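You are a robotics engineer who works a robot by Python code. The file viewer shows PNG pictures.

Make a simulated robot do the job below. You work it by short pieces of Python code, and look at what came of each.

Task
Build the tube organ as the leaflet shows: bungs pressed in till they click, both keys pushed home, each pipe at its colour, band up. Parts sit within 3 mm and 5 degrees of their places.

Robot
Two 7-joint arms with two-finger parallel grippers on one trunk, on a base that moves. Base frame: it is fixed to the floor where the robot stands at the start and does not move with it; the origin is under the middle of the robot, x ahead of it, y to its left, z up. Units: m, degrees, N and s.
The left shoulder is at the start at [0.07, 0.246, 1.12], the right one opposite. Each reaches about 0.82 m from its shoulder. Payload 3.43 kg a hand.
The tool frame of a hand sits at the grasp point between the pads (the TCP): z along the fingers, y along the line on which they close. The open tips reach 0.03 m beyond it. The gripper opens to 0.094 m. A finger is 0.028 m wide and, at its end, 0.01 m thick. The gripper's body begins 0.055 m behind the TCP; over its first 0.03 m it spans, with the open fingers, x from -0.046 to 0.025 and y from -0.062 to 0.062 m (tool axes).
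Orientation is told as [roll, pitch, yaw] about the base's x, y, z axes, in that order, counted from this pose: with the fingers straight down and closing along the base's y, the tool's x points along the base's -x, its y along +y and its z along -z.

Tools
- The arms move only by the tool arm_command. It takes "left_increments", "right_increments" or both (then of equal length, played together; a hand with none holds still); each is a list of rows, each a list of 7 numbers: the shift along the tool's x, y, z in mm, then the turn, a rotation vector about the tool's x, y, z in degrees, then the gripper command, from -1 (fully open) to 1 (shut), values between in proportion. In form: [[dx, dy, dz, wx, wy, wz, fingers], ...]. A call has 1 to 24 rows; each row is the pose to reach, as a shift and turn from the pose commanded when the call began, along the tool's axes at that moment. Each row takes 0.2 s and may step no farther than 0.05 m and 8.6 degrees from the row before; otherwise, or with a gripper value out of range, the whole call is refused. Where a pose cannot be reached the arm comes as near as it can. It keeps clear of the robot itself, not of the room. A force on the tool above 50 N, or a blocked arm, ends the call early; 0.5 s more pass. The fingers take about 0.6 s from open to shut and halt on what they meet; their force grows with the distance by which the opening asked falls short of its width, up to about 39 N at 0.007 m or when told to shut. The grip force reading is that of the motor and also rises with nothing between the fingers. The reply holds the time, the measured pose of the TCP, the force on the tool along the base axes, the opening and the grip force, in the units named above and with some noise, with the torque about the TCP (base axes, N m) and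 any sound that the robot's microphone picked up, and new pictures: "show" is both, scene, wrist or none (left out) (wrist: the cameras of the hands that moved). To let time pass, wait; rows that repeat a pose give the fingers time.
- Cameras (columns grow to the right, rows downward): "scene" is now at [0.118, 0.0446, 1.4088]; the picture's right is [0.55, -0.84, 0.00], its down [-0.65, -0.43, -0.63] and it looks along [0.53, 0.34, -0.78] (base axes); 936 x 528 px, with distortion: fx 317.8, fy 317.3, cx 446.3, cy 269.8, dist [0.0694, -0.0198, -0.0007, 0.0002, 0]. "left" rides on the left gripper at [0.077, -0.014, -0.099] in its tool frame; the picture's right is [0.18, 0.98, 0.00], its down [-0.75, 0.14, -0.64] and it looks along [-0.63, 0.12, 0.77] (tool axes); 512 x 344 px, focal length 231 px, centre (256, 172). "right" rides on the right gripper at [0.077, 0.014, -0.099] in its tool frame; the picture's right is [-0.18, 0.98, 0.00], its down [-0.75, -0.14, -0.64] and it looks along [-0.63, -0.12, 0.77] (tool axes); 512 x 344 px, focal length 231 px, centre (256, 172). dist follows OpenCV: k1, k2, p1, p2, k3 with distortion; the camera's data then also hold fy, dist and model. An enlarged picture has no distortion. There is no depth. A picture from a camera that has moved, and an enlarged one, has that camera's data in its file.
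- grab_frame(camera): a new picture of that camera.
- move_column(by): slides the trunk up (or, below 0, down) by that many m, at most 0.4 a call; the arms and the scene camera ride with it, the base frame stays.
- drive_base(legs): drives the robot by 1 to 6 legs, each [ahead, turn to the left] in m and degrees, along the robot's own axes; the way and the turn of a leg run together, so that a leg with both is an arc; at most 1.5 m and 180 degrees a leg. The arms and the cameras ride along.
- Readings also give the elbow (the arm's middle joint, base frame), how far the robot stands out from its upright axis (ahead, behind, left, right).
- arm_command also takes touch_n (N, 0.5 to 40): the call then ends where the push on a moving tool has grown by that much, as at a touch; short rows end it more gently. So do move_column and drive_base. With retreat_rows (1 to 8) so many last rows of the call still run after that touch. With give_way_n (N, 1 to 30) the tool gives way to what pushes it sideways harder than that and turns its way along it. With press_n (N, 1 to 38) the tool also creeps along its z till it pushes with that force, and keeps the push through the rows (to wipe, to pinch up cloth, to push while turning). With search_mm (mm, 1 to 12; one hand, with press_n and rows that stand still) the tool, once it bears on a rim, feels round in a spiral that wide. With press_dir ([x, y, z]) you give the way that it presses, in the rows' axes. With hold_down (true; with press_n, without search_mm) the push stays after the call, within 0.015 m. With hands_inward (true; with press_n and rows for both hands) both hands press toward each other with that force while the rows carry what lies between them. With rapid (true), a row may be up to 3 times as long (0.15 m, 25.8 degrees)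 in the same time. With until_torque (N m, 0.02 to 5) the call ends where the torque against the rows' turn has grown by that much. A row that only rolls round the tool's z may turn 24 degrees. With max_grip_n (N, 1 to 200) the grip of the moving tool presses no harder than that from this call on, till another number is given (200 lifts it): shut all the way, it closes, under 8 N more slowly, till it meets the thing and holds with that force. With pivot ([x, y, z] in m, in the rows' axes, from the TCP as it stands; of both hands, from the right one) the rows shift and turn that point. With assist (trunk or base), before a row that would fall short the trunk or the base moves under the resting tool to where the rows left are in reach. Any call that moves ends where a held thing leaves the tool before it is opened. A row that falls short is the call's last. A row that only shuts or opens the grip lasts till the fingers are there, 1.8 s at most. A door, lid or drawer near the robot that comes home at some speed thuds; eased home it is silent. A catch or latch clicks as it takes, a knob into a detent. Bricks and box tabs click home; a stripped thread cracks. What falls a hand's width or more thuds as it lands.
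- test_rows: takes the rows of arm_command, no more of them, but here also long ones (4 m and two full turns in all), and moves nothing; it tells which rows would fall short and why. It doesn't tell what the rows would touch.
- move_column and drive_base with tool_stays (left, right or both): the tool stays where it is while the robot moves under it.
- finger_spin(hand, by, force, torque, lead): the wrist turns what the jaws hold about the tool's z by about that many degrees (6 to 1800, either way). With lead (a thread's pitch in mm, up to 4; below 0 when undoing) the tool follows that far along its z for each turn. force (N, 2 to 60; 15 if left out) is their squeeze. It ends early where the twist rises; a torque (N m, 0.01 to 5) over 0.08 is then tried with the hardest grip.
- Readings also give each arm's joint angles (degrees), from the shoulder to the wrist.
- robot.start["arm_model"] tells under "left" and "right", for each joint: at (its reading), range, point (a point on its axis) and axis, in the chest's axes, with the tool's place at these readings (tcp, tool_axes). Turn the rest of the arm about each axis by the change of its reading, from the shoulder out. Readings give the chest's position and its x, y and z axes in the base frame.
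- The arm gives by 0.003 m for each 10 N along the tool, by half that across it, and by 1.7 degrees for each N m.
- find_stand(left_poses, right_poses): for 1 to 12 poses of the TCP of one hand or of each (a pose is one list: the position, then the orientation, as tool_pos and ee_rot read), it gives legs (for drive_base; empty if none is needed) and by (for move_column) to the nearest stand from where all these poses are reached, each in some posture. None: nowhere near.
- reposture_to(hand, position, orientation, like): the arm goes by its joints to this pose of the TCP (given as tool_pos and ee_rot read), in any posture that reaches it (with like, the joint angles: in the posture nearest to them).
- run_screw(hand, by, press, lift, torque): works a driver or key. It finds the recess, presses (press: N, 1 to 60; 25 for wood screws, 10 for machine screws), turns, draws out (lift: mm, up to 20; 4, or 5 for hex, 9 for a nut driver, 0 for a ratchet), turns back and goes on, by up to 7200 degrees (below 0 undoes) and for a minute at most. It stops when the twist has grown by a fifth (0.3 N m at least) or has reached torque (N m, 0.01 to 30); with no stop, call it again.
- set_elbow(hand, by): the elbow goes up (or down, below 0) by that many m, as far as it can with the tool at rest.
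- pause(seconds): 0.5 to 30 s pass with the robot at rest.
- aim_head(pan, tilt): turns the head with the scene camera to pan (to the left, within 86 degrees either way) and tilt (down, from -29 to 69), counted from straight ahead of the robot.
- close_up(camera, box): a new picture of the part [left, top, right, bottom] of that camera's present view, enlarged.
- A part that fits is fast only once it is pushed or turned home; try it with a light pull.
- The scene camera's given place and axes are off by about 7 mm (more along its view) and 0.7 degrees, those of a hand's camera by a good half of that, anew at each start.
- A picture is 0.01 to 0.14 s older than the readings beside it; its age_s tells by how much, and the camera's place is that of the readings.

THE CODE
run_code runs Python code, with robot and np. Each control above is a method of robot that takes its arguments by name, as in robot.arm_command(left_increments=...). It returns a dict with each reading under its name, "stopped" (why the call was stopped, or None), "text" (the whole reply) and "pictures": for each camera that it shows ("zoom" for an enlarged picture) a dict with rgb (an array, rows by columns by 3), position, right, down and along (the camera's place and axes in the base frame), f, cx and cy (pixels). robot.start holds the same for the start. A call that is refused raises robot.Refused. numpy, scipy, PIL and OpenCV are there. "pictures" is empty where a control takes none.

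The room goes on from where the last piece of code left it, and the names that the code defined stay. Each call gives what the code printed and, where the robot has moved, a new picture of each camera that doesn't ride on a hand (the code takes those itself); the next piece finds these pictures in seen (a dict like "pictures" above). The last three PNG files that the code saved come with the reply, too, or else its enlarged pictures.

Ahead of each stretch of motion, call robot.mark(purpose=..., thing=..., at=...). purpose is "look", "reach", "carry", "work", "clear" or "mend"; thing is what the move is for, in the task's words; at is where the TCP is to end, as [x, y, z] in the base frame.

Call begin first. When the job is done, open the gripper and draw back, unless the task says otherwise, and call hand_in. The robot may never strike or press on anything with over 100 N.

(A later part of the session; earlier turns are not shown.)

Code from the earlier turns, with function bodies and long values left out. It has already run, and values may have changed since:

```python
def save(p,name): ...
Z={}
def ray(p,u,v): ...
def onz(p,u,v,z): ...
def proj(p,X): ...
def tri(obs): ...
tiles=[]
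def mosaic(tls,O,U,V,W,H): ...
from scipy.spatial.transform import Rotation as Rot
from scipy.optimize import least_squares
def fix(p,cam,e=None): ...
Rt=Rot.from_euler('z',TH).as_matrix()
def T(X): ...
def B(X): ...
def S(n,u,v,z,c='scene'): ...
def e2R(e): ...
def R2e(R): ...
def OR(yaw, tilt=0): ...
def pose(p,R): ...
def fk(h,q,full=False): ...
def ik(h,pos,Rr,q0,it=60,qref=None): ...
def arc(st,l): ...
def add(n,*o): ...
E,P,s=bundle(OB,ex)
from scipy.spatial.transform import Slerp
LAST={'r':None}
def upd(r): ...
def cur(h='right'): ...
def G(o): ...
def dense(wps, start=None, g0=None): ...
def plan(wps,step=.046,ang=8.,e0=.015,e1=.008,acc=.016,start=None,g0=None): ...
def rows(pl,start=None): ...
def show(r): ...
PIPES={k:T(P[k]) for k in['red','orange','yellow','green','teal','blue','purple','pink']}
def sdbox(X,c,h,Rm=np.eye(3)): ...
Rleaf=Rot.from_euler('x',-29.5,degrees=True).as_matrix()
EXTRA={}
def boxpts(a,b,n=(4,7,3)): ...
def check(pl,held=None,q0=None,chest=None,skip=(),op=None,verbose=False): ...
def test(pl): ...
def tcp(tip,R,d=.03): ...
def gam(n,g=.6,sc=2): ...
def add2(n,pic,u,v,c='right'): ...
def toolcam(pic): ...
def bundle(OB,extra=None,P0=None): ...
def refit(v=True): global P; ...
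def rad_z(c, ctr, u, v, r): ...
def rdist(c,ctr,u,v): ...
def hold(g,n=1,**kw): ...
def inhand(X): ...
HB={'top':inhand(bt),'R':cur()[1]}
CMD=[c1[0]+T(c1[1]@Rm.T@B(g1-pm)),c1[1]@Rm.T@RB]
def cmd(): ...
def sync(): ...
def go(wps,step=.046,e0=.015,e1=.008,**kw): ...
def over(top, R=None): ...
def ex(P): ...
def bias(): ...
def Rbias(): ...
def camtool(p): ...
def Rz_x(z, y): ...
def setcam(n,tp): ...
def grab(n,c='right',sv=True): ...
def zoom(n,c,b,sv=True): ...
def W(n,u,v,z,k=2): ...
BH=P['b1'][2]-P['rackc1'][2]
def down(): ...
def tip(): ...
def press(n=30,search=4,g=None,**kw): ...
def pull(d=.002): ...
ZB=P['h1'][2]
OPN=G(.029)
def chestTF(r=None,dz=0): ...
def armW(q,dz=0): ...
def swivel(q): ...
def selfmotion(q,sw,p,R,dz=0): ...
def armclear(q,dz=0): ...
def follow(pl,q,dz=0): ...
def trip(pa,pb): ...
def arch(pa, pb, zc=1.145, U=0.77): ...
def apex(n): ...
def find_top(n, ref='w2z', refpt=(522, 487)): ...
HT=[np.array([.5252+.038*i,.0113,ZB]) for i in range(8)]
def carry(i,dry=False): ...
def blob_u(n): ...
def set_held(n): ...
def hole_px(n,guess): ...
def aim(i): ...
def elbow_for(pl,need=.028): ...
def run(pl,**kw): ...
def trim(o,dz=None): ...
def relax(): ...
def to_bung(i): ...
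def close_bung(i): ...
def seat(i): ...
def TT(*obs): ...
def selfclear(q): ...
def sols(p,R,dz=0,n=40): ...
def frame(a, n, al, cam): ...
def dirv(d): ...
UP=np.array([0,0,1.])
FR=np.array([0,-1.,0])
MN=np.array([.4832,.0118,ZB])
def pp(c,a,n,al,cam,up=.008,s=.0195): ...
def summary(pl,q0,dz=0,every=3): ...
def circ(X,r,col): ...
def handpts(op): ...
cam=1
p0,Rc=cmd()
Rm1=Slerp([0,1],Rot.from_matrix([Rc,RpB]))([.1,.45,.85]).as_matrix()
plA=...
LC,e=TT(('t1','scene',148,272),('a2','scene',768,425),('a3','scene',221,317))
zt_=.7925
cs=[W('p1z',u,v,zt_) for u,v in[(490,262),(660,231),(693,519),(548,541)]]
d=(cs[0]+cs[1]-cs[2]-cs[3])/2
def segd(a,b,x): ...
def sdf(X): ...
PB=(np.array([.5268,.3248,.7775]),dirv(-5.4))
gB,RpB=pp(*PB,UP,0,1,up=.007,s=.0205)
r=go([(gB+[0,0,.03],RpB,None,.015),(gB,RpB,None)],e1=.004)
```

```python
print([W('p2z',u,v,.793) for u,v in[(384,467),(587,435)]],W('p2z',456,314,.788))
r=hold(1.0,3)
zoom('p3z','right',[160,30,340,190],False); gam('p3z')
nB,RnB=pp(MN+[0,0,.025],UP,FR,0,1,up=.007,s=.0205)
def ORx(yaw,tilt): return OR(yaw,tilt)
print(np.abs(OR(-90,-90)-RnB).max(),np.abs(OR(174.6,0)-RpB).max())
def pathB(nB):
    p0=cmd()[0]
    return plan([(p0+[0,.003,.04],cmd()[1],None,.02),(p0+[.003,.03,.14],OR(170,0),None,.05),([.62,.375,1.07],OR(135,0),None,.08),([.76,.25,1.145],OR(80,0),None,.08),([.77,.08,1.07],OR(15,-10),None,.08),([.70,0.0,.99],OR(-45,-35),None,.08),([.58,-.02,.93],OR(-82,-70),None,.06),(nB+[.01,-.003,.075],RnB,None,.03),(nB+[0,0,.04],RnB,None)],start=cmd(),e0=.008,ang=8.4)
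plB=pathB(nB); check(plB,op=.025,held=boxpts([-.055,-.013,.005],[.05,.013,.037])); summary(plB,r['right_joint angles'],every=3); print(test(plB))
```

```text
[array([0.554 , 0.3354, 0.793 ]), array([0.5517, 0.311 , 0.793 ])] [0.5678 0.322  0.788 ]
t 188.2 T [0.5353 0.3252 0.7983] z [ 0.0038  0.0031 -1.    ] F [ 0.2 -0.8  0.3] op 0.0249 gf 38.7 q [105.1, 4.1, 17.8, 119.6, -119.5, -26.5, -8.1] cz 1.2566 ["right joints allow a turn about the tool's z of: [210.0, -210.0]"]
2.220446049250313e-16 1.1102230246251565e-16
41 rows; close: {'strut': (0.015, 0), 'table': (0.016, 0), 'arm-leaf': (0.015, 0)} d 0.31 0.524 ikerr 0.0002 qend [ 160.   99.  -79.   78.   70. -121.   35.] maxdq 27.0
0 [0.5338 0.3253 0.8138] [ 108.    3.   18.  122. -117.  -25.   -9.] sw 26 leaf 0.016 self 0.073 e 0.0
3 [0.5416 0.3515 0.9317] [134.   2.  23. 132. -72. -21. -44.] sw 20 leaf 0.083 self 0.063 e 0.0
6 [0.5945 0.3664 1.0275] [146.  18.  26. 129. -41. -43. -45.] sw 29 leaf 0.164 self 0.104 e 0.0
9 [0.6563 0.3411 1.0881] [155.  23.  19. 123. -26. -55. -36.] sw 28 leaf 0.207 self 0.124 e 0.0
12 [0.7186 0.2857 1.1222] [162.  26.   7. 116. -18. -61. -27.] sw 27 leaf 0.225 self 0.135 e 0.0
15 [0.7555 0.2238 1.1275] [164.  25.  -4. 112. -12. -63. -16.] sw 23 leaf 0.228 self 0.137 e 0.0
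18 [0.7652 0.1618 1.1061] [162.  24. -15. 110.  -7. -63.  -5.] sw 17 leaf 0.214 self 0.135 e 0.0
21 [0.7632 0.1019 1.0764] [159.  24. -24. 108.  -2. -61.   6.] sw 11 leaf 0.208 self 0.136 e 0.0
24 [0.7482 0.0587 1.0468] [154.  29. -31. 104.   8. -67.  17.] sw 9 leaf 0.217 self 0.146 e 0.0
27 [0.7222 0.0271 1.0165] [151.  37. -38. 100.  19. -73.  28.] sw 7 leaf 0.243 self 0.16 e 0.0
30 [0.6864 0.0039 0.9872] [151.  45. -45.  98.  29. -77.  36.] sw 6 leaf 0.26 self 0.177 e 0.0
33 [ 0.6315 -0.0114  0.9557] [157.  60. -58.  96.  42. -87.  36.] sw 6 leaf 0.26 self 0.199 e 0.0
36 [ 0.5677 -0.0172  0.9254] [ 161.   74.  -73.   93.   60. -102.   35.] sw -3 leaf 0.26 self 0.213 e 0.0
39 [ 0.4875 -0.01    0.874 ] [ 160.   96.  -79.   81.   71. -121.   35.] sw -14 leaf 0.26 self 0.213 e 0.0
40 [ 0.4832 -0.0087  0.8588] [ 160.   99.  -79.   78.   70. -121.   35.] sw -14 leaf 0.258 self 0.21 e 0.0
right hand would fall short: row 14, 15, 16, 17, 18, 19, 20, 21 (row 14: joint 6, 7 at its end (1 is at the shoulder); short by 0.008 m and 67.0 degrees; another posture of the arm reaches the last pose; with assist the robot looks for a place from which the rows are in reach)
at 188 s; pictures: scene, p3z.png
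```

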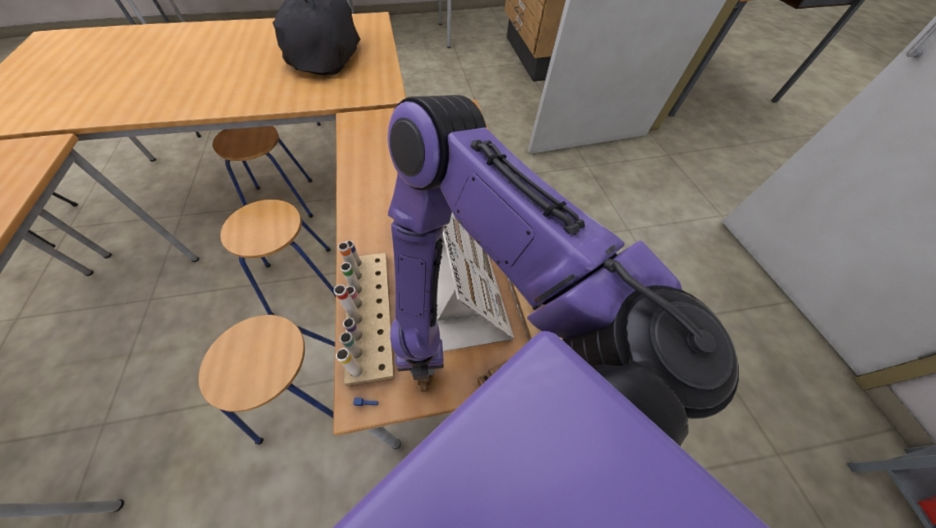

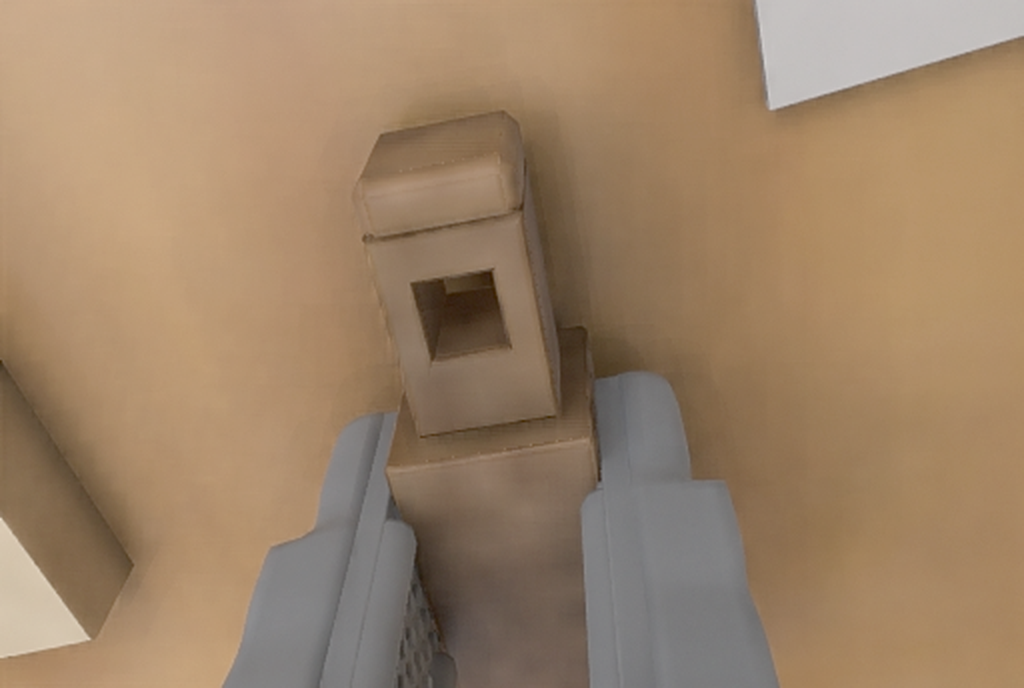

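```python
def rows(pl,start=None):
    p0,Rs=start or cur(); out=[]; prev=np.zeros(3)
    for p,R,g in pl:
        w=Rot.from_matrix(Rs.T@R).as_rotvec(); n=np.linalg.norm(w)
        if n>1e-6:
            w2=w*(1-2*np.pi/n)
            if np.linalg.norm(w2-prev)<np.linalg.norm(w-prev): w=w2
        prev=w; out.append([*map(float,Rs.T@B(p-p0)*1000),*map(float,np.degrees(w)),g])
    return out
print(test(plB))
print(TT(('p1z','right',330,115.5),('p2z','right',293.5,217.5)),TT(('p1z','right',323,85),('p2z','right',291,163)),TT(('p1z','right',245,131),('p2z','right',192,233.5)))
for zt_ in(.792,.793,.794):
    a,b=W('p3z',388,468,zt_),W('p3z',591,437,zt_); c=fix(Z['p3z'],'right'); o=T(c['position']); d=T(ray(c,586/2,326/2)); t=(b[0]-o[0])/d[0]
    print(zt_,a,b,np.linalg.norm(a-b),'foot',o+t*d)
```

```text
every row is in reach
(array([0.5495, 0.3104, 0.79  ]), [0.001, 0.001]) (array([0.5501, 0.3101, 0.7608]), [0.0009, 0.0009]) (array([0.5524, 0.3355, 0.7911]), [0.0007, 0.0007])
0.792 [0.5533 0.3356 0.792 ] [0.5509 0.311  0.792 ] 0.024715112027074628 foot [0.5509 0.3106 0.7615]
0.793 [0.5538 0.3352 0.793 ] [0.5514 0.3109 0.793 ] 0.02447457341805198 foot [0.5514 0.3105 0.7628]
0.794 [0.5544 0.3349 0.794 ] [0.552  0.3108 0.794 ] 0.02423403480902934 foot [0.552  0.3104 0.7641]
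at 188 s; pictures: scene
```

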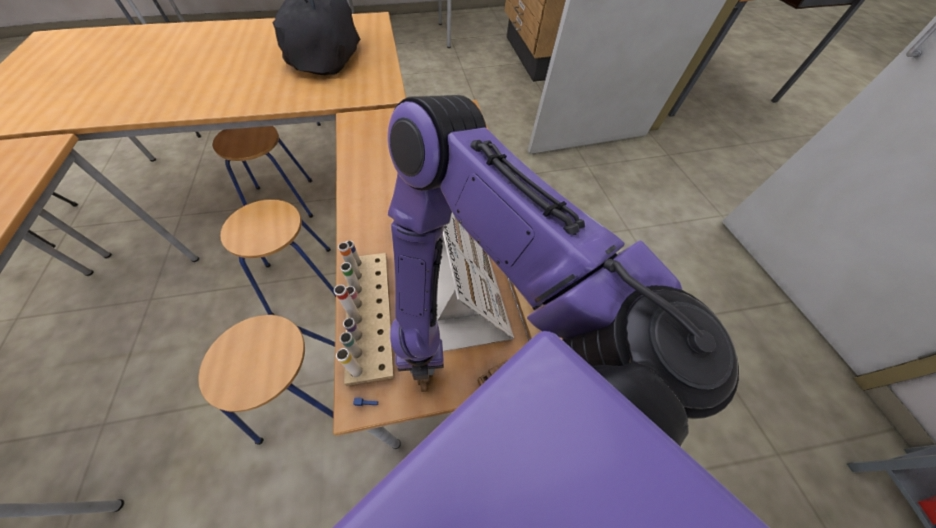

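```python
def set_post(c,a):
    p,R=cur(); HB['top']=inhand(c); HB['A']=R.T@Rt@np.stack([np.cross(UP,a),-UP,a],1)*1.0   # post's axes in the tool: (to u, to v, to z)
    assert np.linalg.det(HB['A'])>.99 or True
set_post(np.array([.5272,.3256,.7763]),dirv(-5.4)); print(HB['top'],HB['A'],np.linalg.det(HB['A']))
HB['A'][:,0]=np.cross(HB['A'][:,1],HB['A'][:,2]); RnB=Rt@HB['A'].T; print(np.degrees(Rot.from_matrix(RnB@OR(-90,-90).T).as_rotvec()))
nB=over(MN+[0,0,.025],RnB); print(nB)
plB=pathB(nB)
robot.mark(purpose='carry',thing='first post to the near mortise',at=list(B(nB)))
r=run(plB); print(tip()-MN,swivel(r['right_joint angles']))
grab('p4'); zoom('p4z','right',[170,110,350,230],False); gam('p4z')
for k in('m1','m2','m3','m4'): print(k,proj(fix(Z['p4z'],'right'),P[k])*2)
```

```text
[-0.0082  0.0005  0.022 ] [[-0.0026 -0.0035  1.    ]
 [-1.      0.0035 -0.0026]
 [ 0.0035  1.      0.0035]] -1.0000000000000004
[0.1706 0.1804 0.1997]
[ 0.4828 -0.0102  0.8199]
t 193.0 T [0.7687 0.1195 1.089 ] z [-0.123  -0.0583 -0.9907] F [ 0.4  0.  -0.3] op 0.0249 gf 38.4 q [159.6, 22.3, -22.4, 108.6, -1.6, -61.2, 0.8] cz 1.2568 ["right joints allow a turn about the tool's z of: [210.0, -200.0]"]
   err mm [ 3.1 -0.9  2.4] deg [-0.3 -0.2 -0. ]
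t 197.6 T [ 0.4853 -0.0106  0.8607] z [-0.0062  1.      0.0029] F [ 0.   0.2 -0.6] op 0.0249 gf 39.2 q [147.5, 99.2, -64.1, 77.4, 67.1, -120.5, 36.9] cz 1.2569 ["right joints allow a turn about the tool's z of: [130.0, -210.0]"]
   err mm [ 2.5 -0.4  0.8] deg [-0.  -0.3  0.2]
[ 0.0025 -0.0004  0.0657] -10.525906505749985
m1 [598.6782 694.1445]
m2 [488.6754 705.2244]
m3 [490.0768 574.7743]
m4 [590.727  562.9238]
at 198 s; pictures: scene, p4.png, p4z.png
```

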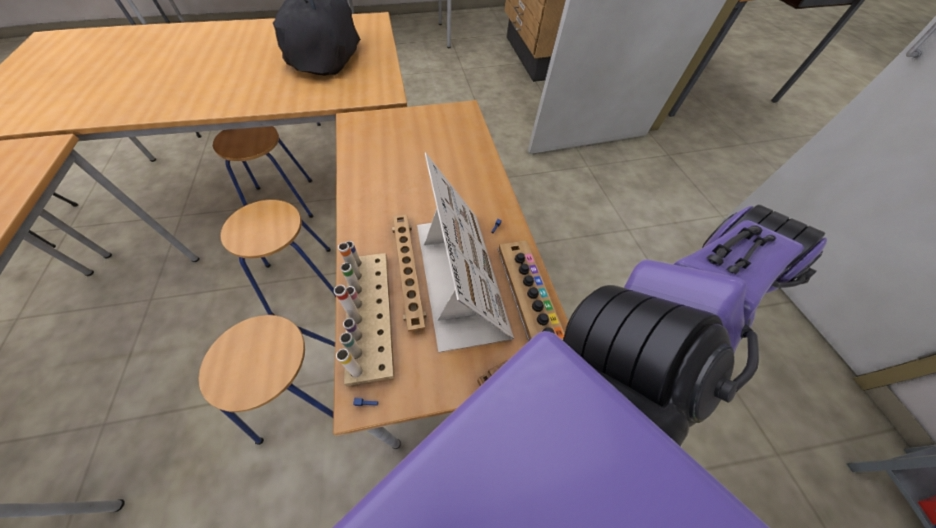

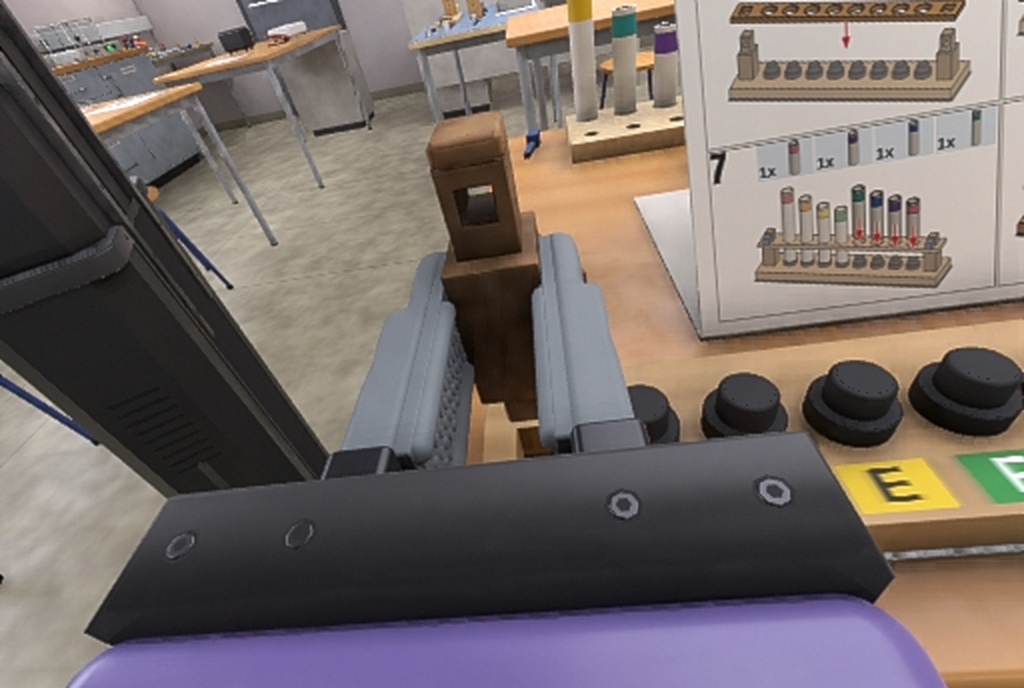

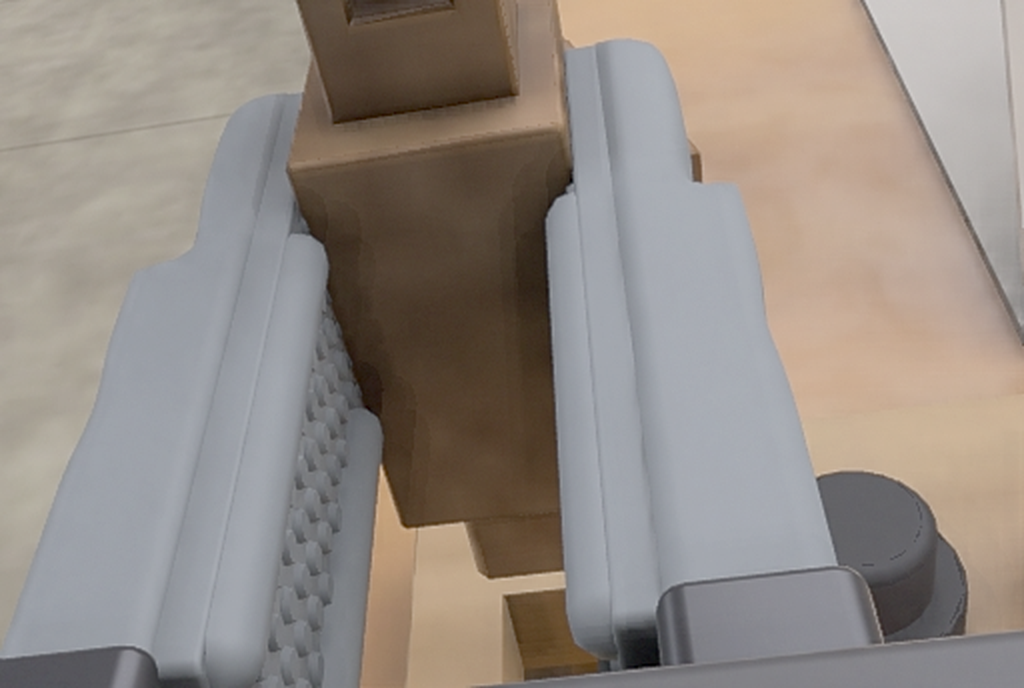

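```python
zoom('p4y','right',[340,160,512,275],False); gam('p4y')
print('m3',W('p4z',503,596,ZB),T(P['m3']))
for i in(1,2,3): print(i,proj(fix(Z['p4y'],'right'),B(HT[i]+[0,0.001,BH]))*2)
c=fix(Z['p4z'],'right')
for nm,off in dict(bodyTL=[-.013,-.015,.025],bodyTR=[.013,-.015,.025],bodyBL=[-.013,-.015,-.025],tenTL=[-.007,-.011,-.025-.0],tenBL=[-.007,-.011,-.043]).items(): print(nm,proj(c,B(tip()+off))*2)
```

```text
m3 [0.4774 0.0188 0.7868] [0.4755 0.0232 0.7868]
1 [185.8358 181.1551]
2 [523.4346 142.8092]
3 [880.3107 102.2738]
bodyTL [286.1456 163.0824]
bodyTR [567.5554 120.8434]
bodyBL [403.5615 528.5239]
tenTL [455.409  497.4079]
tenBL [482.5376 595.0764]
at 198 s; pictures: p4y.png
```

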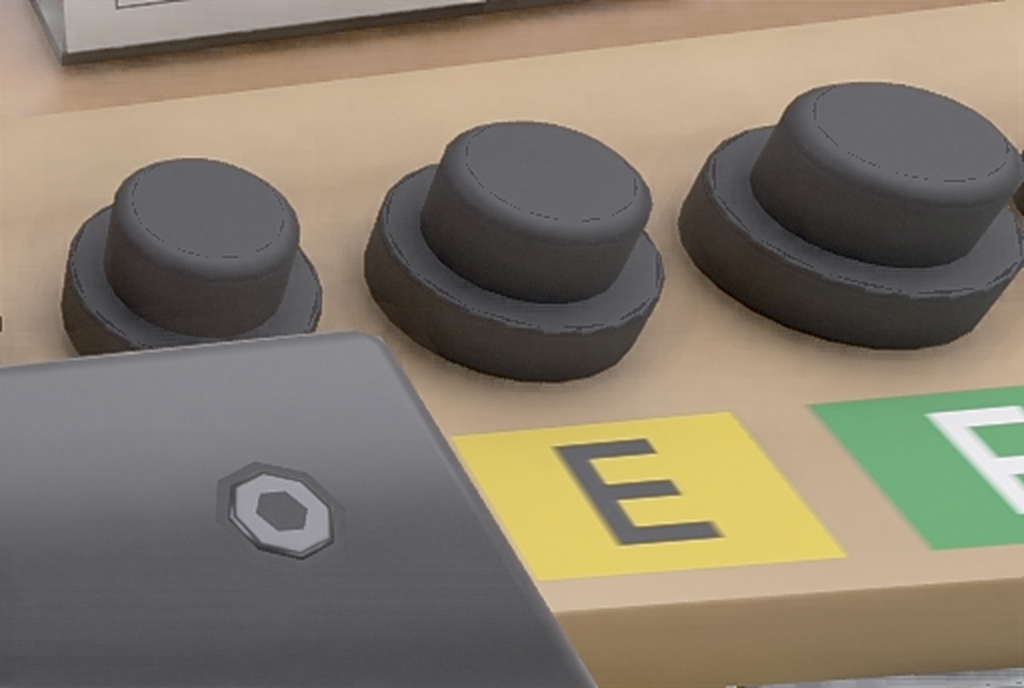

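```python
def shift(obs,fixz=None):
    def res(d):
        r=[(proj(fix(Z[n],'right'),B(np.array(X)+d))*2-[u,v])/2 for n,X,u,v in obs]
        return np.r_[np.ravel(r),d/0.005,0 if fixz is None else d[2]/fixz]
    s=least_squares(res,np.zeros(3),x_scale=.001); print('  shift',s.x,'res',np.abs(s.fun[:-4]).max().round(1)); return s.x
HT=[np.array([.5252+.038*i,.0118+.0001*i,ZB]) for i in range(8)]
d=shift([('p4y',HT[1]+[0,0,BH],207,210),('p4y',HT[2]+[0,0,BH],551,172),('p4y',HT[3]+[0,0,BH],910,132),('p4z',MN+[-.0075,.0116,0],503,596),('p4y',[.6012,-.0178,ZB],646,494)])
print(tip()-(MN+d))
```

```text
shift [ 0.0016 -0.003  -0.0017] res 1.7
[0.0009 0.0025 0.0675]
at 198 s; pictures: none, as the robot has not moved
```

```python
tg=MN+d; dd=tg+[0,0,.025+.025]-tip()
r=go([(CMD[0]+dd*[.9,.9,1],None,None)],e1=.005); print(tip()-tg)
zoom('p5z','right',[170,110,350,230],False); gam('p5z'); zoom('p5y','right',[340,140,512,255],False); gam('p5y')
```

```text
t 198.5 T [ 0.4841 -0.0132  0.8424] z [-0.0044  1.      0.0028] F [ 0.1 -0.2 -0.4] op 0.0249 gf 38.5 q [148.7, 103.5, -63.3, 72.1, 65.7, -121.3, 39.4] cz 1.2569 ["right joints allow a turn about the tool's z of: [130.0, -210.0]"]
   err mm [ 2.1 -0.7 -0.1] deg [-0.  -0.3  0.1]
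[-0.0002 -0.      0.0492]
at 199 s; pictures: scene, p5z.png, p5y.png
```

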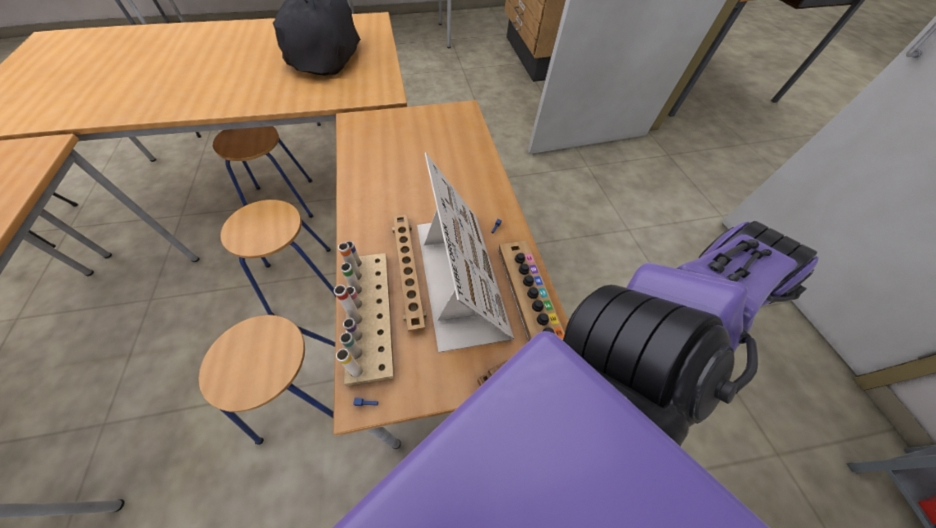

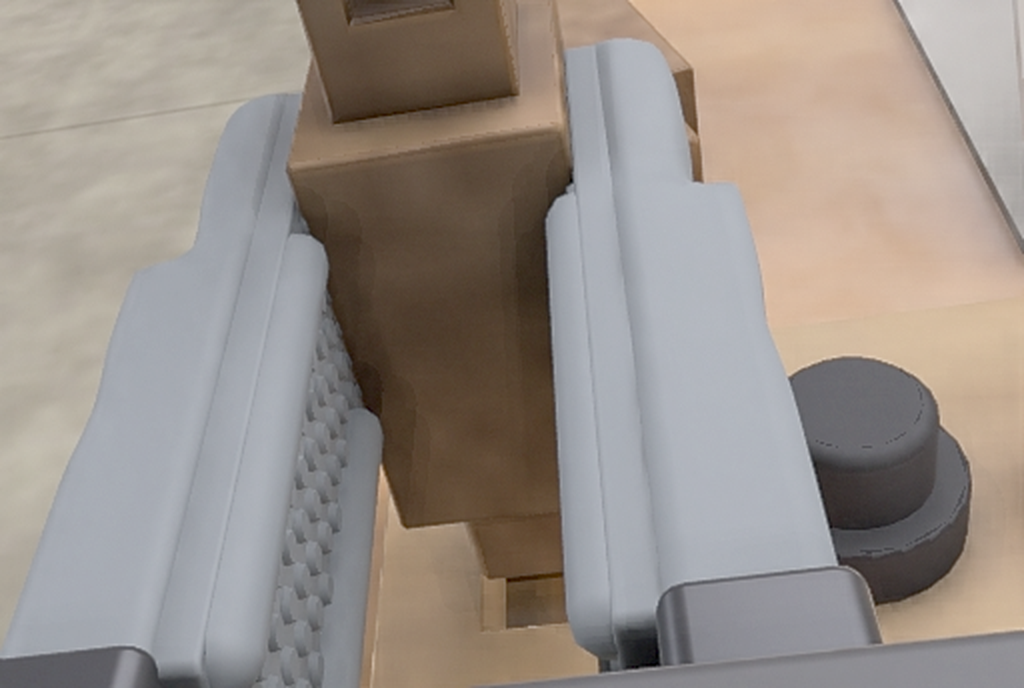

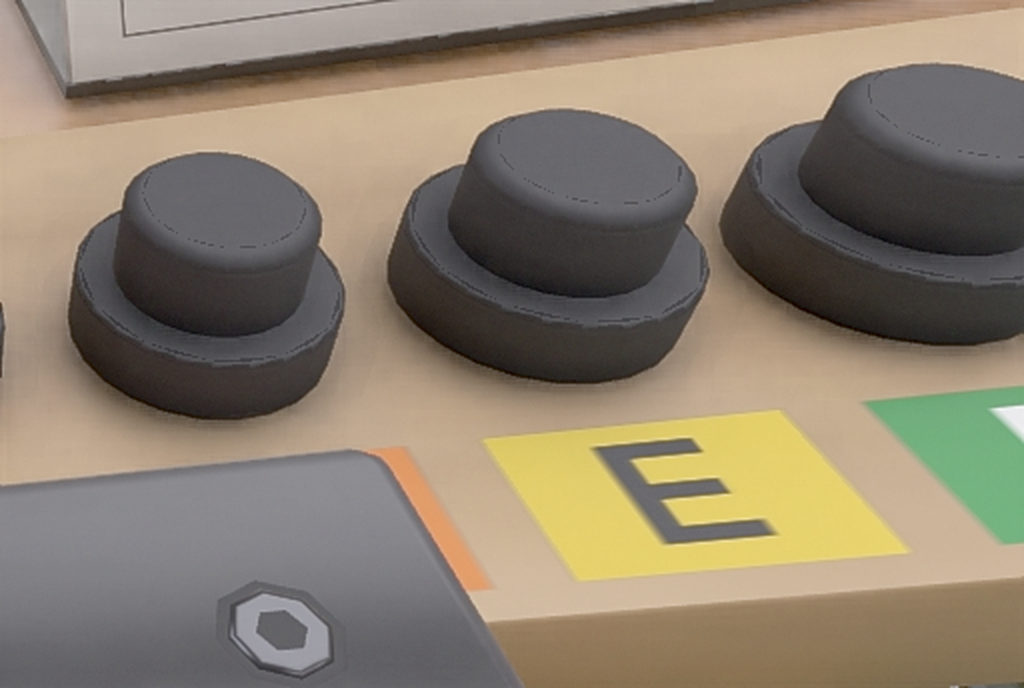

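```python
d=shift([('p5y',HT[1]+[0,0,BH],223,201),('p5y',HT[2]+[0,0,BH],587,156),('p5z',MN+[-.0075,-.0116,0],482,631),('p5y',[.6012,-.0178,ZB],685,491)]); tg=MN+d; print(tip()-tg)
robot.mark(purpose='work',thing='press first post home',at=list(B(nB)))
r=press(15,3); print(tip()-tg)
zoom('p6z','right',[170,110,350,230],False); gam('p6z'); grab('p6')
```

```text
shift [ 0.0006 -0.0024 -0.0024] res 2.0
[ 0.0007 -0.0006  0.0499]
t 209.8 T [ 0.4834 -0.0109  0.8188] z [-0.0096  1.     -0.0017] F [ 1.  -0.6 -1.2] op 0.0249 gf 39.1 q [150.1, 109.3, -61.2, 65.5, 62.4, -121.5, 41.5] cz 1.2581 ["right joints allow a turn about the tool's z of: [130.0, -220.0]", 'the right tool went since the first touch: [-0.0007, 0.0005, 0.0005]', 'stopped in row 2 (right hand): it sank and bears again, or is held from two sides; the commanded pose is now the measured one']
  stopped: stopped in row 2 (right hand): it sank and bears again, or is held from two sides; the commanded pose is now the measured one
[-0.      0.0016  0.0262]
at 210 s; pictures: scene, p6z.png, p6.png
```

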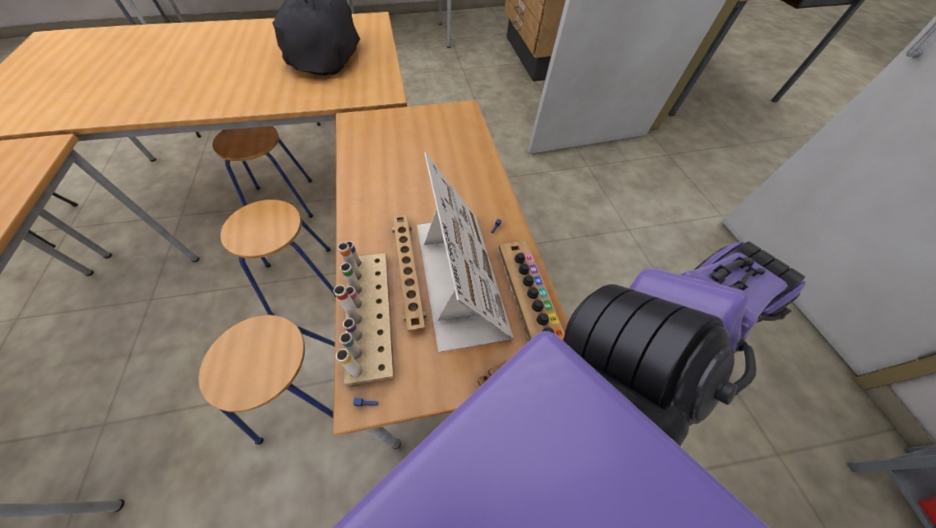

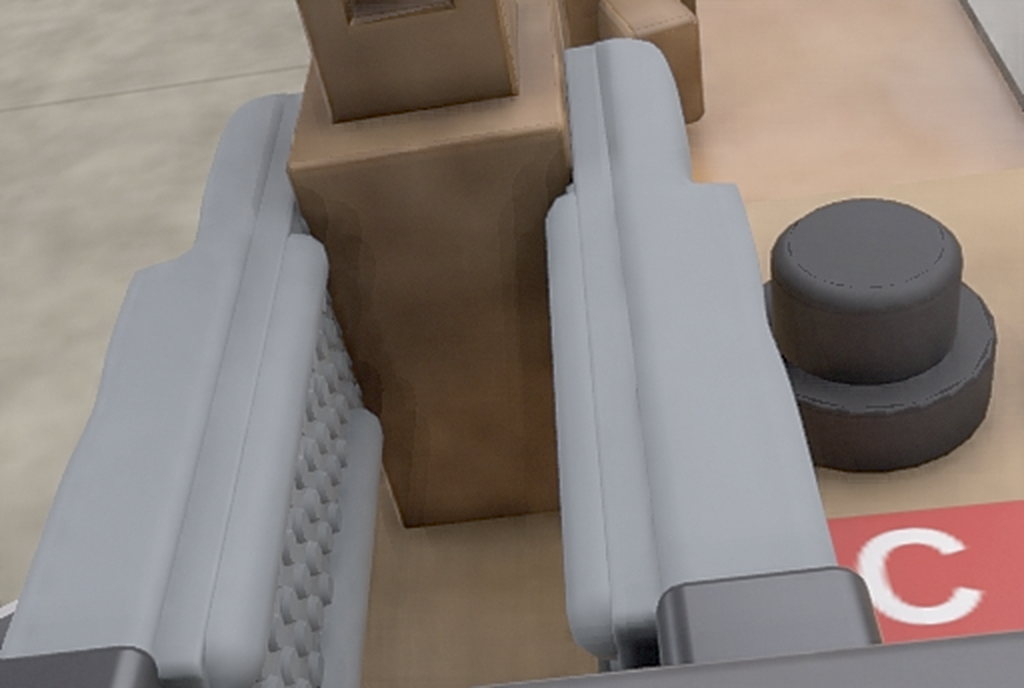

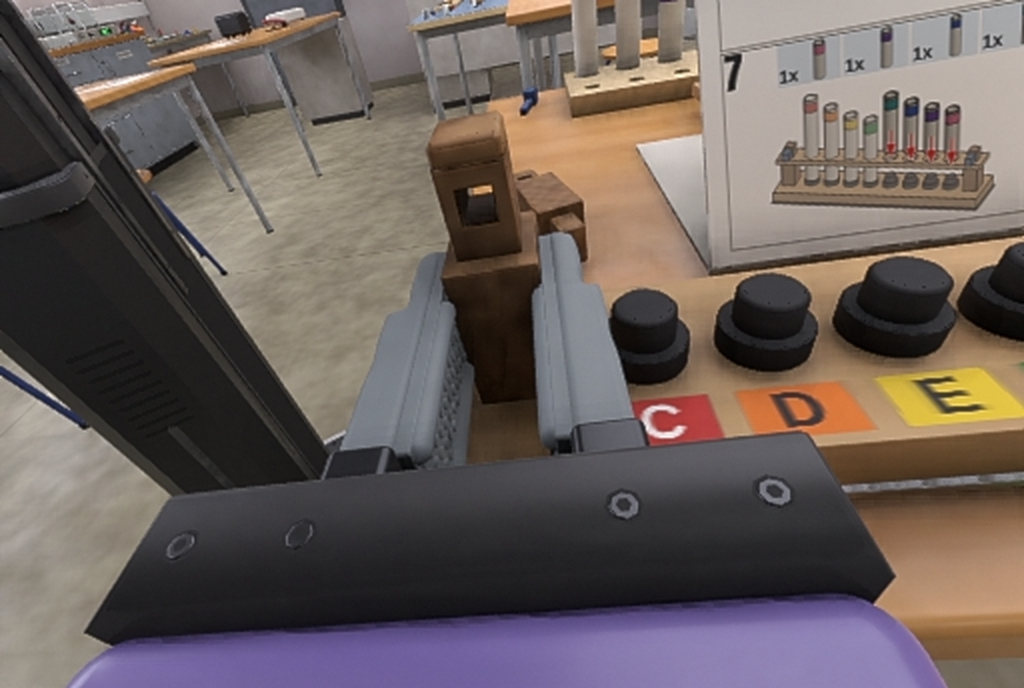

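```python
POSTN=tip()-[0,0,.026]; print(POSTN)
print(TT(('p1','right',890/2,222/2),('posts','scene',535,372),('Rz1','right',353,98)),[W('p1',u,v,.7915) for u,v in[(890,153),(938,181)]])
EXTRA['postN']=(np.array([.4832,.0118,.827]),np.array([.013,.015,.04]))
EXTRA['board']=(np.array([.658,.012,.774]),np.array([.198,.042,.013]))
EXTRA['bungs']=(np.array([.658,.012,.798]),np.array([.143,.011,.01]))
PA=(np.array([.4982,.1494,.7763]),dirv(108))
for al in(15,25):
    gA,RpA=pp(*PA,UP,al,1,up=.007,s=.0215); p0,Rc=cur(); print(al,gA,np.abs(RpA-OR(-72,al)).max())
    plA=plan([(p0+[0,-.012,.05],Rc,G(.046),.03),([.487,.0,.925],OR(-88,-72),None,.04),([.492,.075,.905],OR(-84,-48),None,.04),([.497,.135,.85],OR(-78,-20),None,.03),(gA+[-.004,.012,.033],OR(-72,al-6),None,.02),(gA+[-.002,.006,.018],RpA,None)],start=(p0,Rc),g0=G(.036))
    check(plA); summary(plA,LAST['r']['right_joint angles'],every=2); print(test(plA+[(gA,RpA,0)]))
```

```text
[0.4838 0.0111 0.7846]
(array([0.4859, 0.1864, 0.7882]), [0.0002, 0.0009, 0.001]) [array([0.5173, 0.1948, 0.7915]), array([0.5011, 0.1751, 0.7915])]
15 [0.4943 0.1613 0.7971] 1.1102230246251565e-16
17 rows; close: {'leaf': (0.01, 16), 'table': (0.022, 16), 'postN': (0.007, 0), 'bungs': (0.02, 0), 'arm-leaf': (0.017, 16)} d 0.258 0.544 ikerr 0.0535 qend [104. -23.  -4. 137. 164. -30. -27.] maxdq 42.0
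0 [ 0.4834 -0.0159  0.8395] [ 147.  105.  -61.   71.   65. -121.   40.] sw -7 leaf 0.259 self 0.206 e 0.0
2 [ 0.4851 -0.0121  0.8954] [ 141.   85.  -64.   91.   68. -110.   25.] sw -19 leaf 0.26 self 0.216 e 0.0
4 [0.4882 0.0193 0.9176] [139.  68. -66. 111.  68. -89.   9.] sw -24 leaf 0.26 self 0.209 e 0.0
6 [0.4913 0.063  0.9058] [139.  58. -61. 126.  70. -64.  -6.] sw -21 leaf 0.23 self 0.197 e 0.0
8 [0.494  0.0992 0.8826] [142.  56. -53. 136.  80. -35. -27.] sw -9 leaf 0.173 self 0.164 e 0.0
10 [0.4958 0.1305 0.8554] [130.  54. -32. 141. 140. -22. -83.] sw 5 leaf 0.11 self 0.134 e 0.0
12 [0.494  0.1521 0.8411] [107.   4. -12. 143. 164. -48. -48.] sw -24 leaf 0.055 self 0.083 e 0.002
14 [0.4915 0.1673 0.8315] [106. -23.  -5. 141. 164. -39. -29.] sw -25 leaf 0.029 self 0.02 e 0.024
16 [0.4923 0.1673 0.8151] [104. -23.  -4. 137. 164. -30. -27.] sw -21 leaf 0.016 self 0.021 e 0.026
every row is in reach
25 [0.4932 0.1647 0.7958] 1.6653345369377348e-16
18 rows; close: {'leaf': (0.014, 15), 'table': (0.021, 17), 'postN': (0.007, 0), 'bungs': (0.02, 0), 'arm-leaf': (0.002, 17)} d 0.256 0.544 ikerr 0.0831 qend [105. -23.  -2. 133. 164. -15. -16.] maxdq 45.0
0 [ 0.4834 -0.016   0.84  ] [ 147.  104.  -61.   71.   65. -121.   40.] sw -7 leaf 0.259 self 0.206 e 0.0
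2 [ 0.4852 -0.0116  0.8966] [ 141.   85.  -64.   92.   68. -110.   24.] sw -19 leaf 0.26 self 0.216 e 0.0
4 [0.4883 0.0209 0.9176] [139.  68. -66. 112.  68. -88.   8.] sw -24 leaf 0.26 self 0.208 e 0.0
6 [0.4914 0.0656 0.9046] [139.  58. -60. 127.  71. -62.  -7.] sw -20 leaf 0.226 self 0.197 e 0.0
8 [0.4942 0.1016 0.8805] [142.  56. -52. 136.  81. -33. -29.] sw -7 leaf 0.168 self 0.16 e 0.0
10 [0.4956 0.1336 0.8532] [127.  52. -29. 141. 145. -24. -85.] sw 4 leaf 0.104 self 0.132 e 0.0
12 [0.494  0.1507 0.8422] [105.  -4. -13. 143. 164. -50. -39.] sw -30 leaf 0.05 self 0.065 e 0.004
14 [0.4913 0.1659 0.8338] [107. -23.  -4. 142. 164. -36. -28.] sw -23 leaf 0.03 self 0.019 e 0.028
16 [0.4904 0.1733 0.8203] [108. -23.  -1. 135. 164. -18. -19.] sw -14 leaf 0.008 self 0.018 e 0.019
17 [0.4912 0.1707 0.8138] [105. -23.  -2. 133. 164. -15. -16.] sw -16 leaf 0.003 self 0.02 e 0.013
every row is in reach
at 210 s; pictures: scene
```

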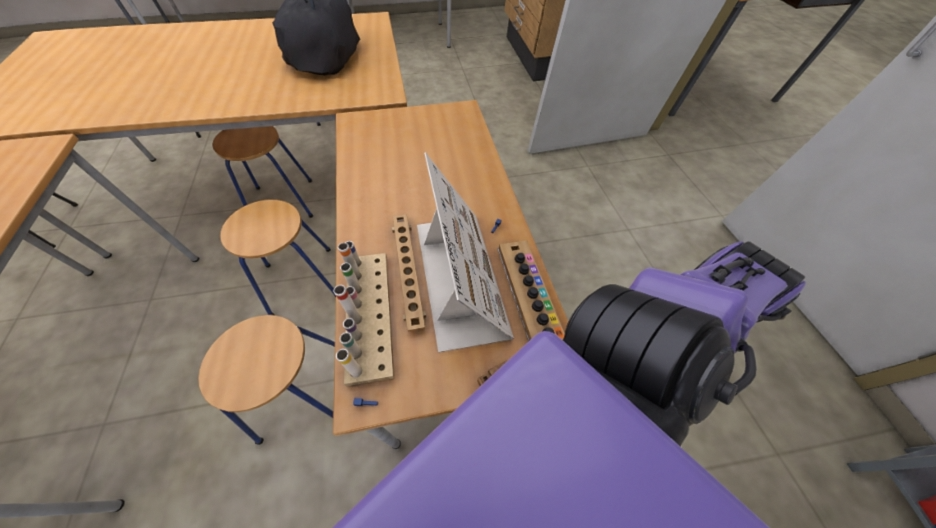

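```python
print('leaf foot',TT(('p6','right',711/2,272/2),('a3','scene',444,487),('base','scene',436,320)))
c=fix(toolcam('p6'),'right')
for u,v in[(88,635),(893,577),(172,497),(808,433)]:
    d=ray(c,u/2,v/2); t=(.025-c['position'][0])/d[0]; print(c['position']+t*d)
OFF=np.zeros(3)
def chestTF(r=None,dz=0):
    r=r or LAST['r']; return np.array(r['chest position'])+[0,0,dz]+OFF,np.array(r['chest axes']).T
def check(pl,held=None,q0=None,chest=0,skip=(),op=None,verbose=False):
    q=np.array(LAST['r']['right_joint angles'] if q0 is None else q0,float); Cp,Ca=chestTF(dz=chest)
    worst={};ds=[];err=0;qs=[]
    for i,(p,R,g) in enumerate(pl):
        H=handpts((1-g)*.047 if (op is None or g<G(op)) else op); H=H if held is None else np.vstack([H,held])
        X=p+T(H@R.T)
        q,e=ik('right',Ca.T@(B(p)-Cp),Ca.T@R,q); err=max(err,e); qs.append(q)
        _,_,pts,_=fk('right',q,True); ds.append(np.linalg.norm(pts[5]-pts[1])); W=T(pts@Ca.T+Cp)
        arm=np.vstack([np.linspace(W[3],W[5],10),np.linspace(W[1],W[3],6)])
        for tag,XX,rr in(('',X,0),('arm-',arm,.055)):
            for k,v in sdf(XX).items():
                if k in skip: continue
                if v.min()-rr<worst.get(tag+k,(9,))[0]: worst[tag+k]=(round(float(v.min()-rr),3),i)
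    print(len(pl),'rows; close:',{k:v for k,v in worst.items() if v[0]<.035},'d',round(min(ds),3),round(max(ds),3),'ikerr',round(err,4),'qend',q.round(),'maxdq',np.abs(np.diff(qs,axis=0)).max().round() if len(qs)>1 else 0)
    return q
fw=np.array(LAST['r']['chest axes'])[0]; p0,Rc=cur()
pl0=plan([(p0+[0,-.02,.01],Rc,G(.036),.015),(p0+[0.01,-.03,.09],OR(-90,-75),G(.05))],start=(p0,Rc),g0=G(.036)); q1_=check(pl0)
for back,al in((.1,30),(.13,30),(.13,40)):
    OFF=-back*fw; st=(pl0[-1][0]+T(OFF),pl0[-1][1])
    gA,RpA=pp(*PA,UP,al,1,up=.007,s=.023); gA=gA+[-.004,0,0]; zA=T(RpA[:,2]); print('--',back,al)
    plA=plan([([.45,.06,.93],OR(-84,-40),None,.05),([.478,.165,.87],OR(-76,5),None,.04),(gA-zA*.035+[0,0,.005],RpA,None,.02),(gA,RpA,None)],start=st,g0=G(.05))
    check(plA,q0=q1_); summary(plA,q1_,every=3)
OFF=np.zeros(3)
```

```text
leaf foot (array([0.5751, 0.0894, 0.7626]), [0.0005, 0.0006, 0.0011])
[ 0.025  -0.0433 -0.0767]
[ 0.025   0.0455 -0.0765]
[ 0.025  -0.0436 -0.0584]
[ 0.025   0.0458 -0.0589]
4 rows; close: {'postN': (0.004, 0), 'board': (0.03, 0), 'bungs': (0.012, 0)} d 0.475 0.558 ikerr 0.0001 qend [ 138.   79.  -67.   93.   73. -111.   24.] maxdq 13.0
-- 0.1 30
16 rows; close: {'leaf': (0.024, 15), 'table': (0.003, 15), 'postN': (0.027, 2)} d 0.253 0.452 ikerr 0.0358 qend [104. -23.   1. 115.  98.  24.  16.] maxdq 56.0
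0 [ 0.4118 -0.0746  0.9112] [ 138.   75.  -66.   99.   72. -103.   18.] sw -25 leaf 0.337 self 0.213 e 0.0
3 [0.4389 0.0209 0.9243] [140.  50. -58. 128.  75. -65.  -2.] sw -18 leaf 0.289 self 0.185 e 0.0
6 [0.4589 0.0933 0.9106] [144.  41. -38. 143. 101. -22. -34.] sw 5 leaf 0.188 self 0.144 e 0.0
9 [0.473  0.1463 0.8799] [125.   3.  -8. 141. 163. -21. -52.] sw -6 leaf 0.087 self 0.072 e 0.0
12 [0.4812 0.1767 0.8455] [117. -23.  -1. 127. 159.   1. -28.] sw -15 leaf 0.034 self 0.012 e 0.001
15 [0.4885 0.167  0.7962] [104. -23.   1. 115.  98.  24.  16.] sw -7 leaf 0.052 self 0.02 e 0.0
-- 0.13 30
16 rows; close: {'leaf': (0.024, 15), 'table': (0.003, 15), 'postN': (0.03, 3)} d 0.271 0.452 ikerr 0.0154 qend [104. -23.  -1. 111. 111.  24.   1.] maxdq 29.0
0 [ 0.3888 -0.0881  0.9112] [ 138.   75.  -66.   99.   72. -103.   19.] sw -24 leaf 0.362 self 0.213 e 0.0
3 [0.4322 0.017  0.9245] [140.  49. -55. 128.  74. -63.   1.] sw -14 leaf 0.294 self 0.183 e 0.0
6 [0.4588 0.0933 0.9106] [143.  39. -32. 140.  95. -20. -24.] sw 8 leaf 0.188 self 0.16 e 0.0
9 [0.473  0.1463 0.8799] [126.   2.  -7. 136. 151. -15. -42.] sw -6 leaf 0.087 self 0.068 e 0.0
12 [0.4812 0.1767 0.8455] [117. -23.  -1. 122. 141.   7. -18.] sw -15 leaf 0.042 self 0.012 e 0.002
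15 [0.4885 0.167  0.7962] [104. -23.  -1. 111. 111.  24.   1.] sw -9 leaf 0.056 self 0.02 e 0.0
-- 0.13 40
17 rows; close: {'leaf': (0.027, 12), 'table': (0.002, 16), 'postN': (0.031, 3)} d 0.271 0.452 ikerr 0.0112 qend [100. -23.   2. 104. 110.  41.  -6.] maxdq 30.0
0 [ 0.3889 -0.0878  0.9112] [ 138.   74.  -66.   99.   72. -103.   19.] sw -24 leaf 0.362 self 0.213 e 0.0
3 [0.433  0.019  0.9247] [141.  49. -55. 128.  75. -62.   1.] sw -14 leaf 0.292 self 0.182 e 0.0
6 [0.4593 0.095  0.9098] [143.  39. -31. 140.  98. -18. -26.] sw 9 leaf 0.185 self 0.16 e 0.0
9 [0.4734 0.1486 0.8782] [125.  -0.  -6. 136. 153. -15. -42.] sw -7 leaf 0.083 self 0.064 e 0.0
12 [0.4793 0.1782 0.848 ] [118. -23.   1. 122. 131.  11. -10.] sw -13 leaf 0.047 self 0.011 e 0.001
15 [0.4846 0.1789 0.807 ] [103. -23.   4. 106. 111.  43.  -7.] sw -2 leaf 0.074 self 0.019 e 0.0
16 [0.4875 0.1701 0.7939] [100. -23.   2. 104. 110.  41.  -6.] sw -3 leaf 0.07 self 0.021 e 0.0
at 210 s; pictures: none, as the robot has not moved
```

```python
def handpts(op):
    hw=max(.046,op/2+.017)
    pts=[boxpts([-.046,-.047,-.10],[.025,.047,-.055],(6,10,4)),boxpts([-.015,-hw,-.085],[.025,hw,-.045],(3,10,3)),boxpts([.065,-.01,-.135],[.112,.04,-.085],(3,3,3))]
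    for s in(-1,1): pts+=[boxpts([-.012,s*op/2,0.008],[.012,s*(op/2+.01),.03],(3,2,3)),boxpts([-.014,s*op/2,-.055],[.014,s*(op/2+.018),.008],(3,2,5))]
    a=np.linspace(0,6.28,16)
    for z,rr in[(-.115,.045),(-.135,.045),(-.16,.05),(-.19,.052),(-.22,.045)]: pts.append(np.c_[rr*np.cos(a),rr*np.sin(a),np.full(16,z)])
    return np.vstack(pts)
sync(); p0,Rc=cmd()
pl0=[(p0,Rc,G(.037))]*2+plan([(p0+[0,-.035,.015],Rc,None,.02),(p0+[0.075,-.0,.115],OR(-88,-62),G(.05))],start=(p0,Rc),g0=G(.037),e0=.008)
pl0=[(p0,Rc,G(.037))]*2+plan([(p0+[0,-.03,.02],Rc,None,.02),(p0+[0.02,-.025,.085],OR(-90,-80),None,.03),([.57,.07,.94],OR(-85,-55),G(.05))],start=(p0,Rc),g0=G(.037),e0=.008)
check(pl0); print(test(pl0))
robot.mark(purpose='clear',thing='first post',at=list(B(pl0[-1][0])))
r=run(pl0)
robot.mark(purpose='reach',thing='second post',at=list(B([.49,.168,.796])))
pa=cur()[0]; r=upd(robot.drive_base(legs=[[-.12,0]])); show(r); print(r['robot x, y, heading']); e=bias()-(cur()[0]-pa); sync()
```

```text
10 rows; close: {'table': (0.013, 0), 'postN': (0.005, 0), 'board': (0.018, 1), 'bungs': (0.003, 0)} d 0.361 0.558 ikerr 0.0002 qend [142.  50. -56. 121.  71. -73.  12.] maxdq 14.0
every row is in reach
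t 212.5 T [0.5694 0.0685 0.9386] z [-0.0776  0.8165 -0.5721] F [-0.  -0.2 -0.2] op 0.0497 gf 0.1 q [141.8, 51.0, -56.2, 120.5, 70.4, -73.5, 12.2] cz 1.2586 ["right joints allow a turn about the tool's z of: [160.0, -190.0]"]
   err mm [-0.6 -1.5 -1.4] deg [ 0.1 -0.   0.5]
t 214.2 T [0.4621 0.0073 0.9375] z [-0.0774  0.8175 -0.5707] F [ 0.5 -0.3  0.4] op 0.0497 gf 0.0 q [141.7, 51.1, -56.2, 120.4, 70.4, -73.6, 12.2] cz 1.2593 
[0.0446, 0.255, 40.6]
at 214 s; pictures: scene
```

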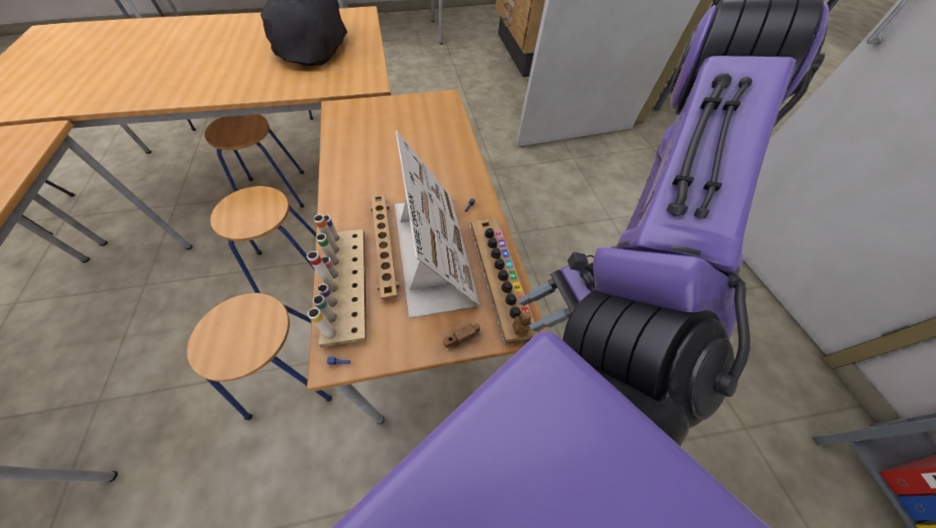

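```python
zoom('b1z','scene',[430,280,560,360]); zoom('b2z','scene',[440,190,560,300])
print([S('b1z',*x,.7915) for x in []])
al=35; gA,RpA=pp(*PA,UP,al,1,up=.007,s=.025); zA=T(RpA[:,2]); print(gA)
plA=plan([([.475,.09,.915],OR(-82,-28),None,.05),([.484,.165,.87],OR(-76,8),None,.04),(gA-zA*.04+[0,0,.008],RpA,None)],start=cmd())
full=plA+plan([(gA,RpA,None)],start=plA[-1][:2]); check(full); summary(full,LAST['r']['right_joint angles'],every=2); print(test(full))
```

```text
[]
[0.4916 0.1697 0.7968]
17 rows; close: {'table': (0.004, 16)} d 0.278 0.416 ikerr 0.013 qend [102. -23.   1. 108. 111.  32.  -1.] maxdq 29.0
0 [0.4638 0.0183 0.9345] [141.  49. -54. 123.  71. -67.   9.] sw -11 leaf 0.287 self 0.182 e 0.0
2 [0.4702 0.059  0.9232] [141.  41. -44. 133.  77. -45.  -0.] sw -5 leaf 0.235 self 0.166 e 0.0
4 [0.4759 0.0991 0.9077] [142.  39. -29. 138.  94. -15. -22.] sw 10 leaf 0.171 self 0.16 e 0.0
6 [0.4798 0.1302 0.8909] [129.  13. -13. 138. 139. -18. -39.] sw -3 leaf 0.11 self 0.096 e 0.0
8 [0.4828 0.1568 0.8734] [123. -11.  -4. 133. 154.  -9. -36.] sw -12 leaf 0.059 self 0.038 e 0.0
10 [0.4842 0.1774 0.8548] [119. -23.  -0. 124. 140.   7. -17.] sw -15 leaf 0.04 self 0.01 e 0.001
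12 [0.4845 0.1891 0.8405] [113. -23.   6. 115. 115.  32.  -5.] sw -4 leaf 0.065 self 0.014 e 0.0
14 [0.487  0.184  0.8234] [108. -23.   5. 111. 113.  35.  -5.] sw -4 leaf 0.066 self 0.017 e 0.0
16 [0.4916 0.1697 0.7968] [102. -23.   1. 108. 111.  32.  -1.] sw -6 leaf 0.059 self 0.02 e 0.0
every row is in reach
at 214 s; pictures: scene, b1z.png, b2z.png
```

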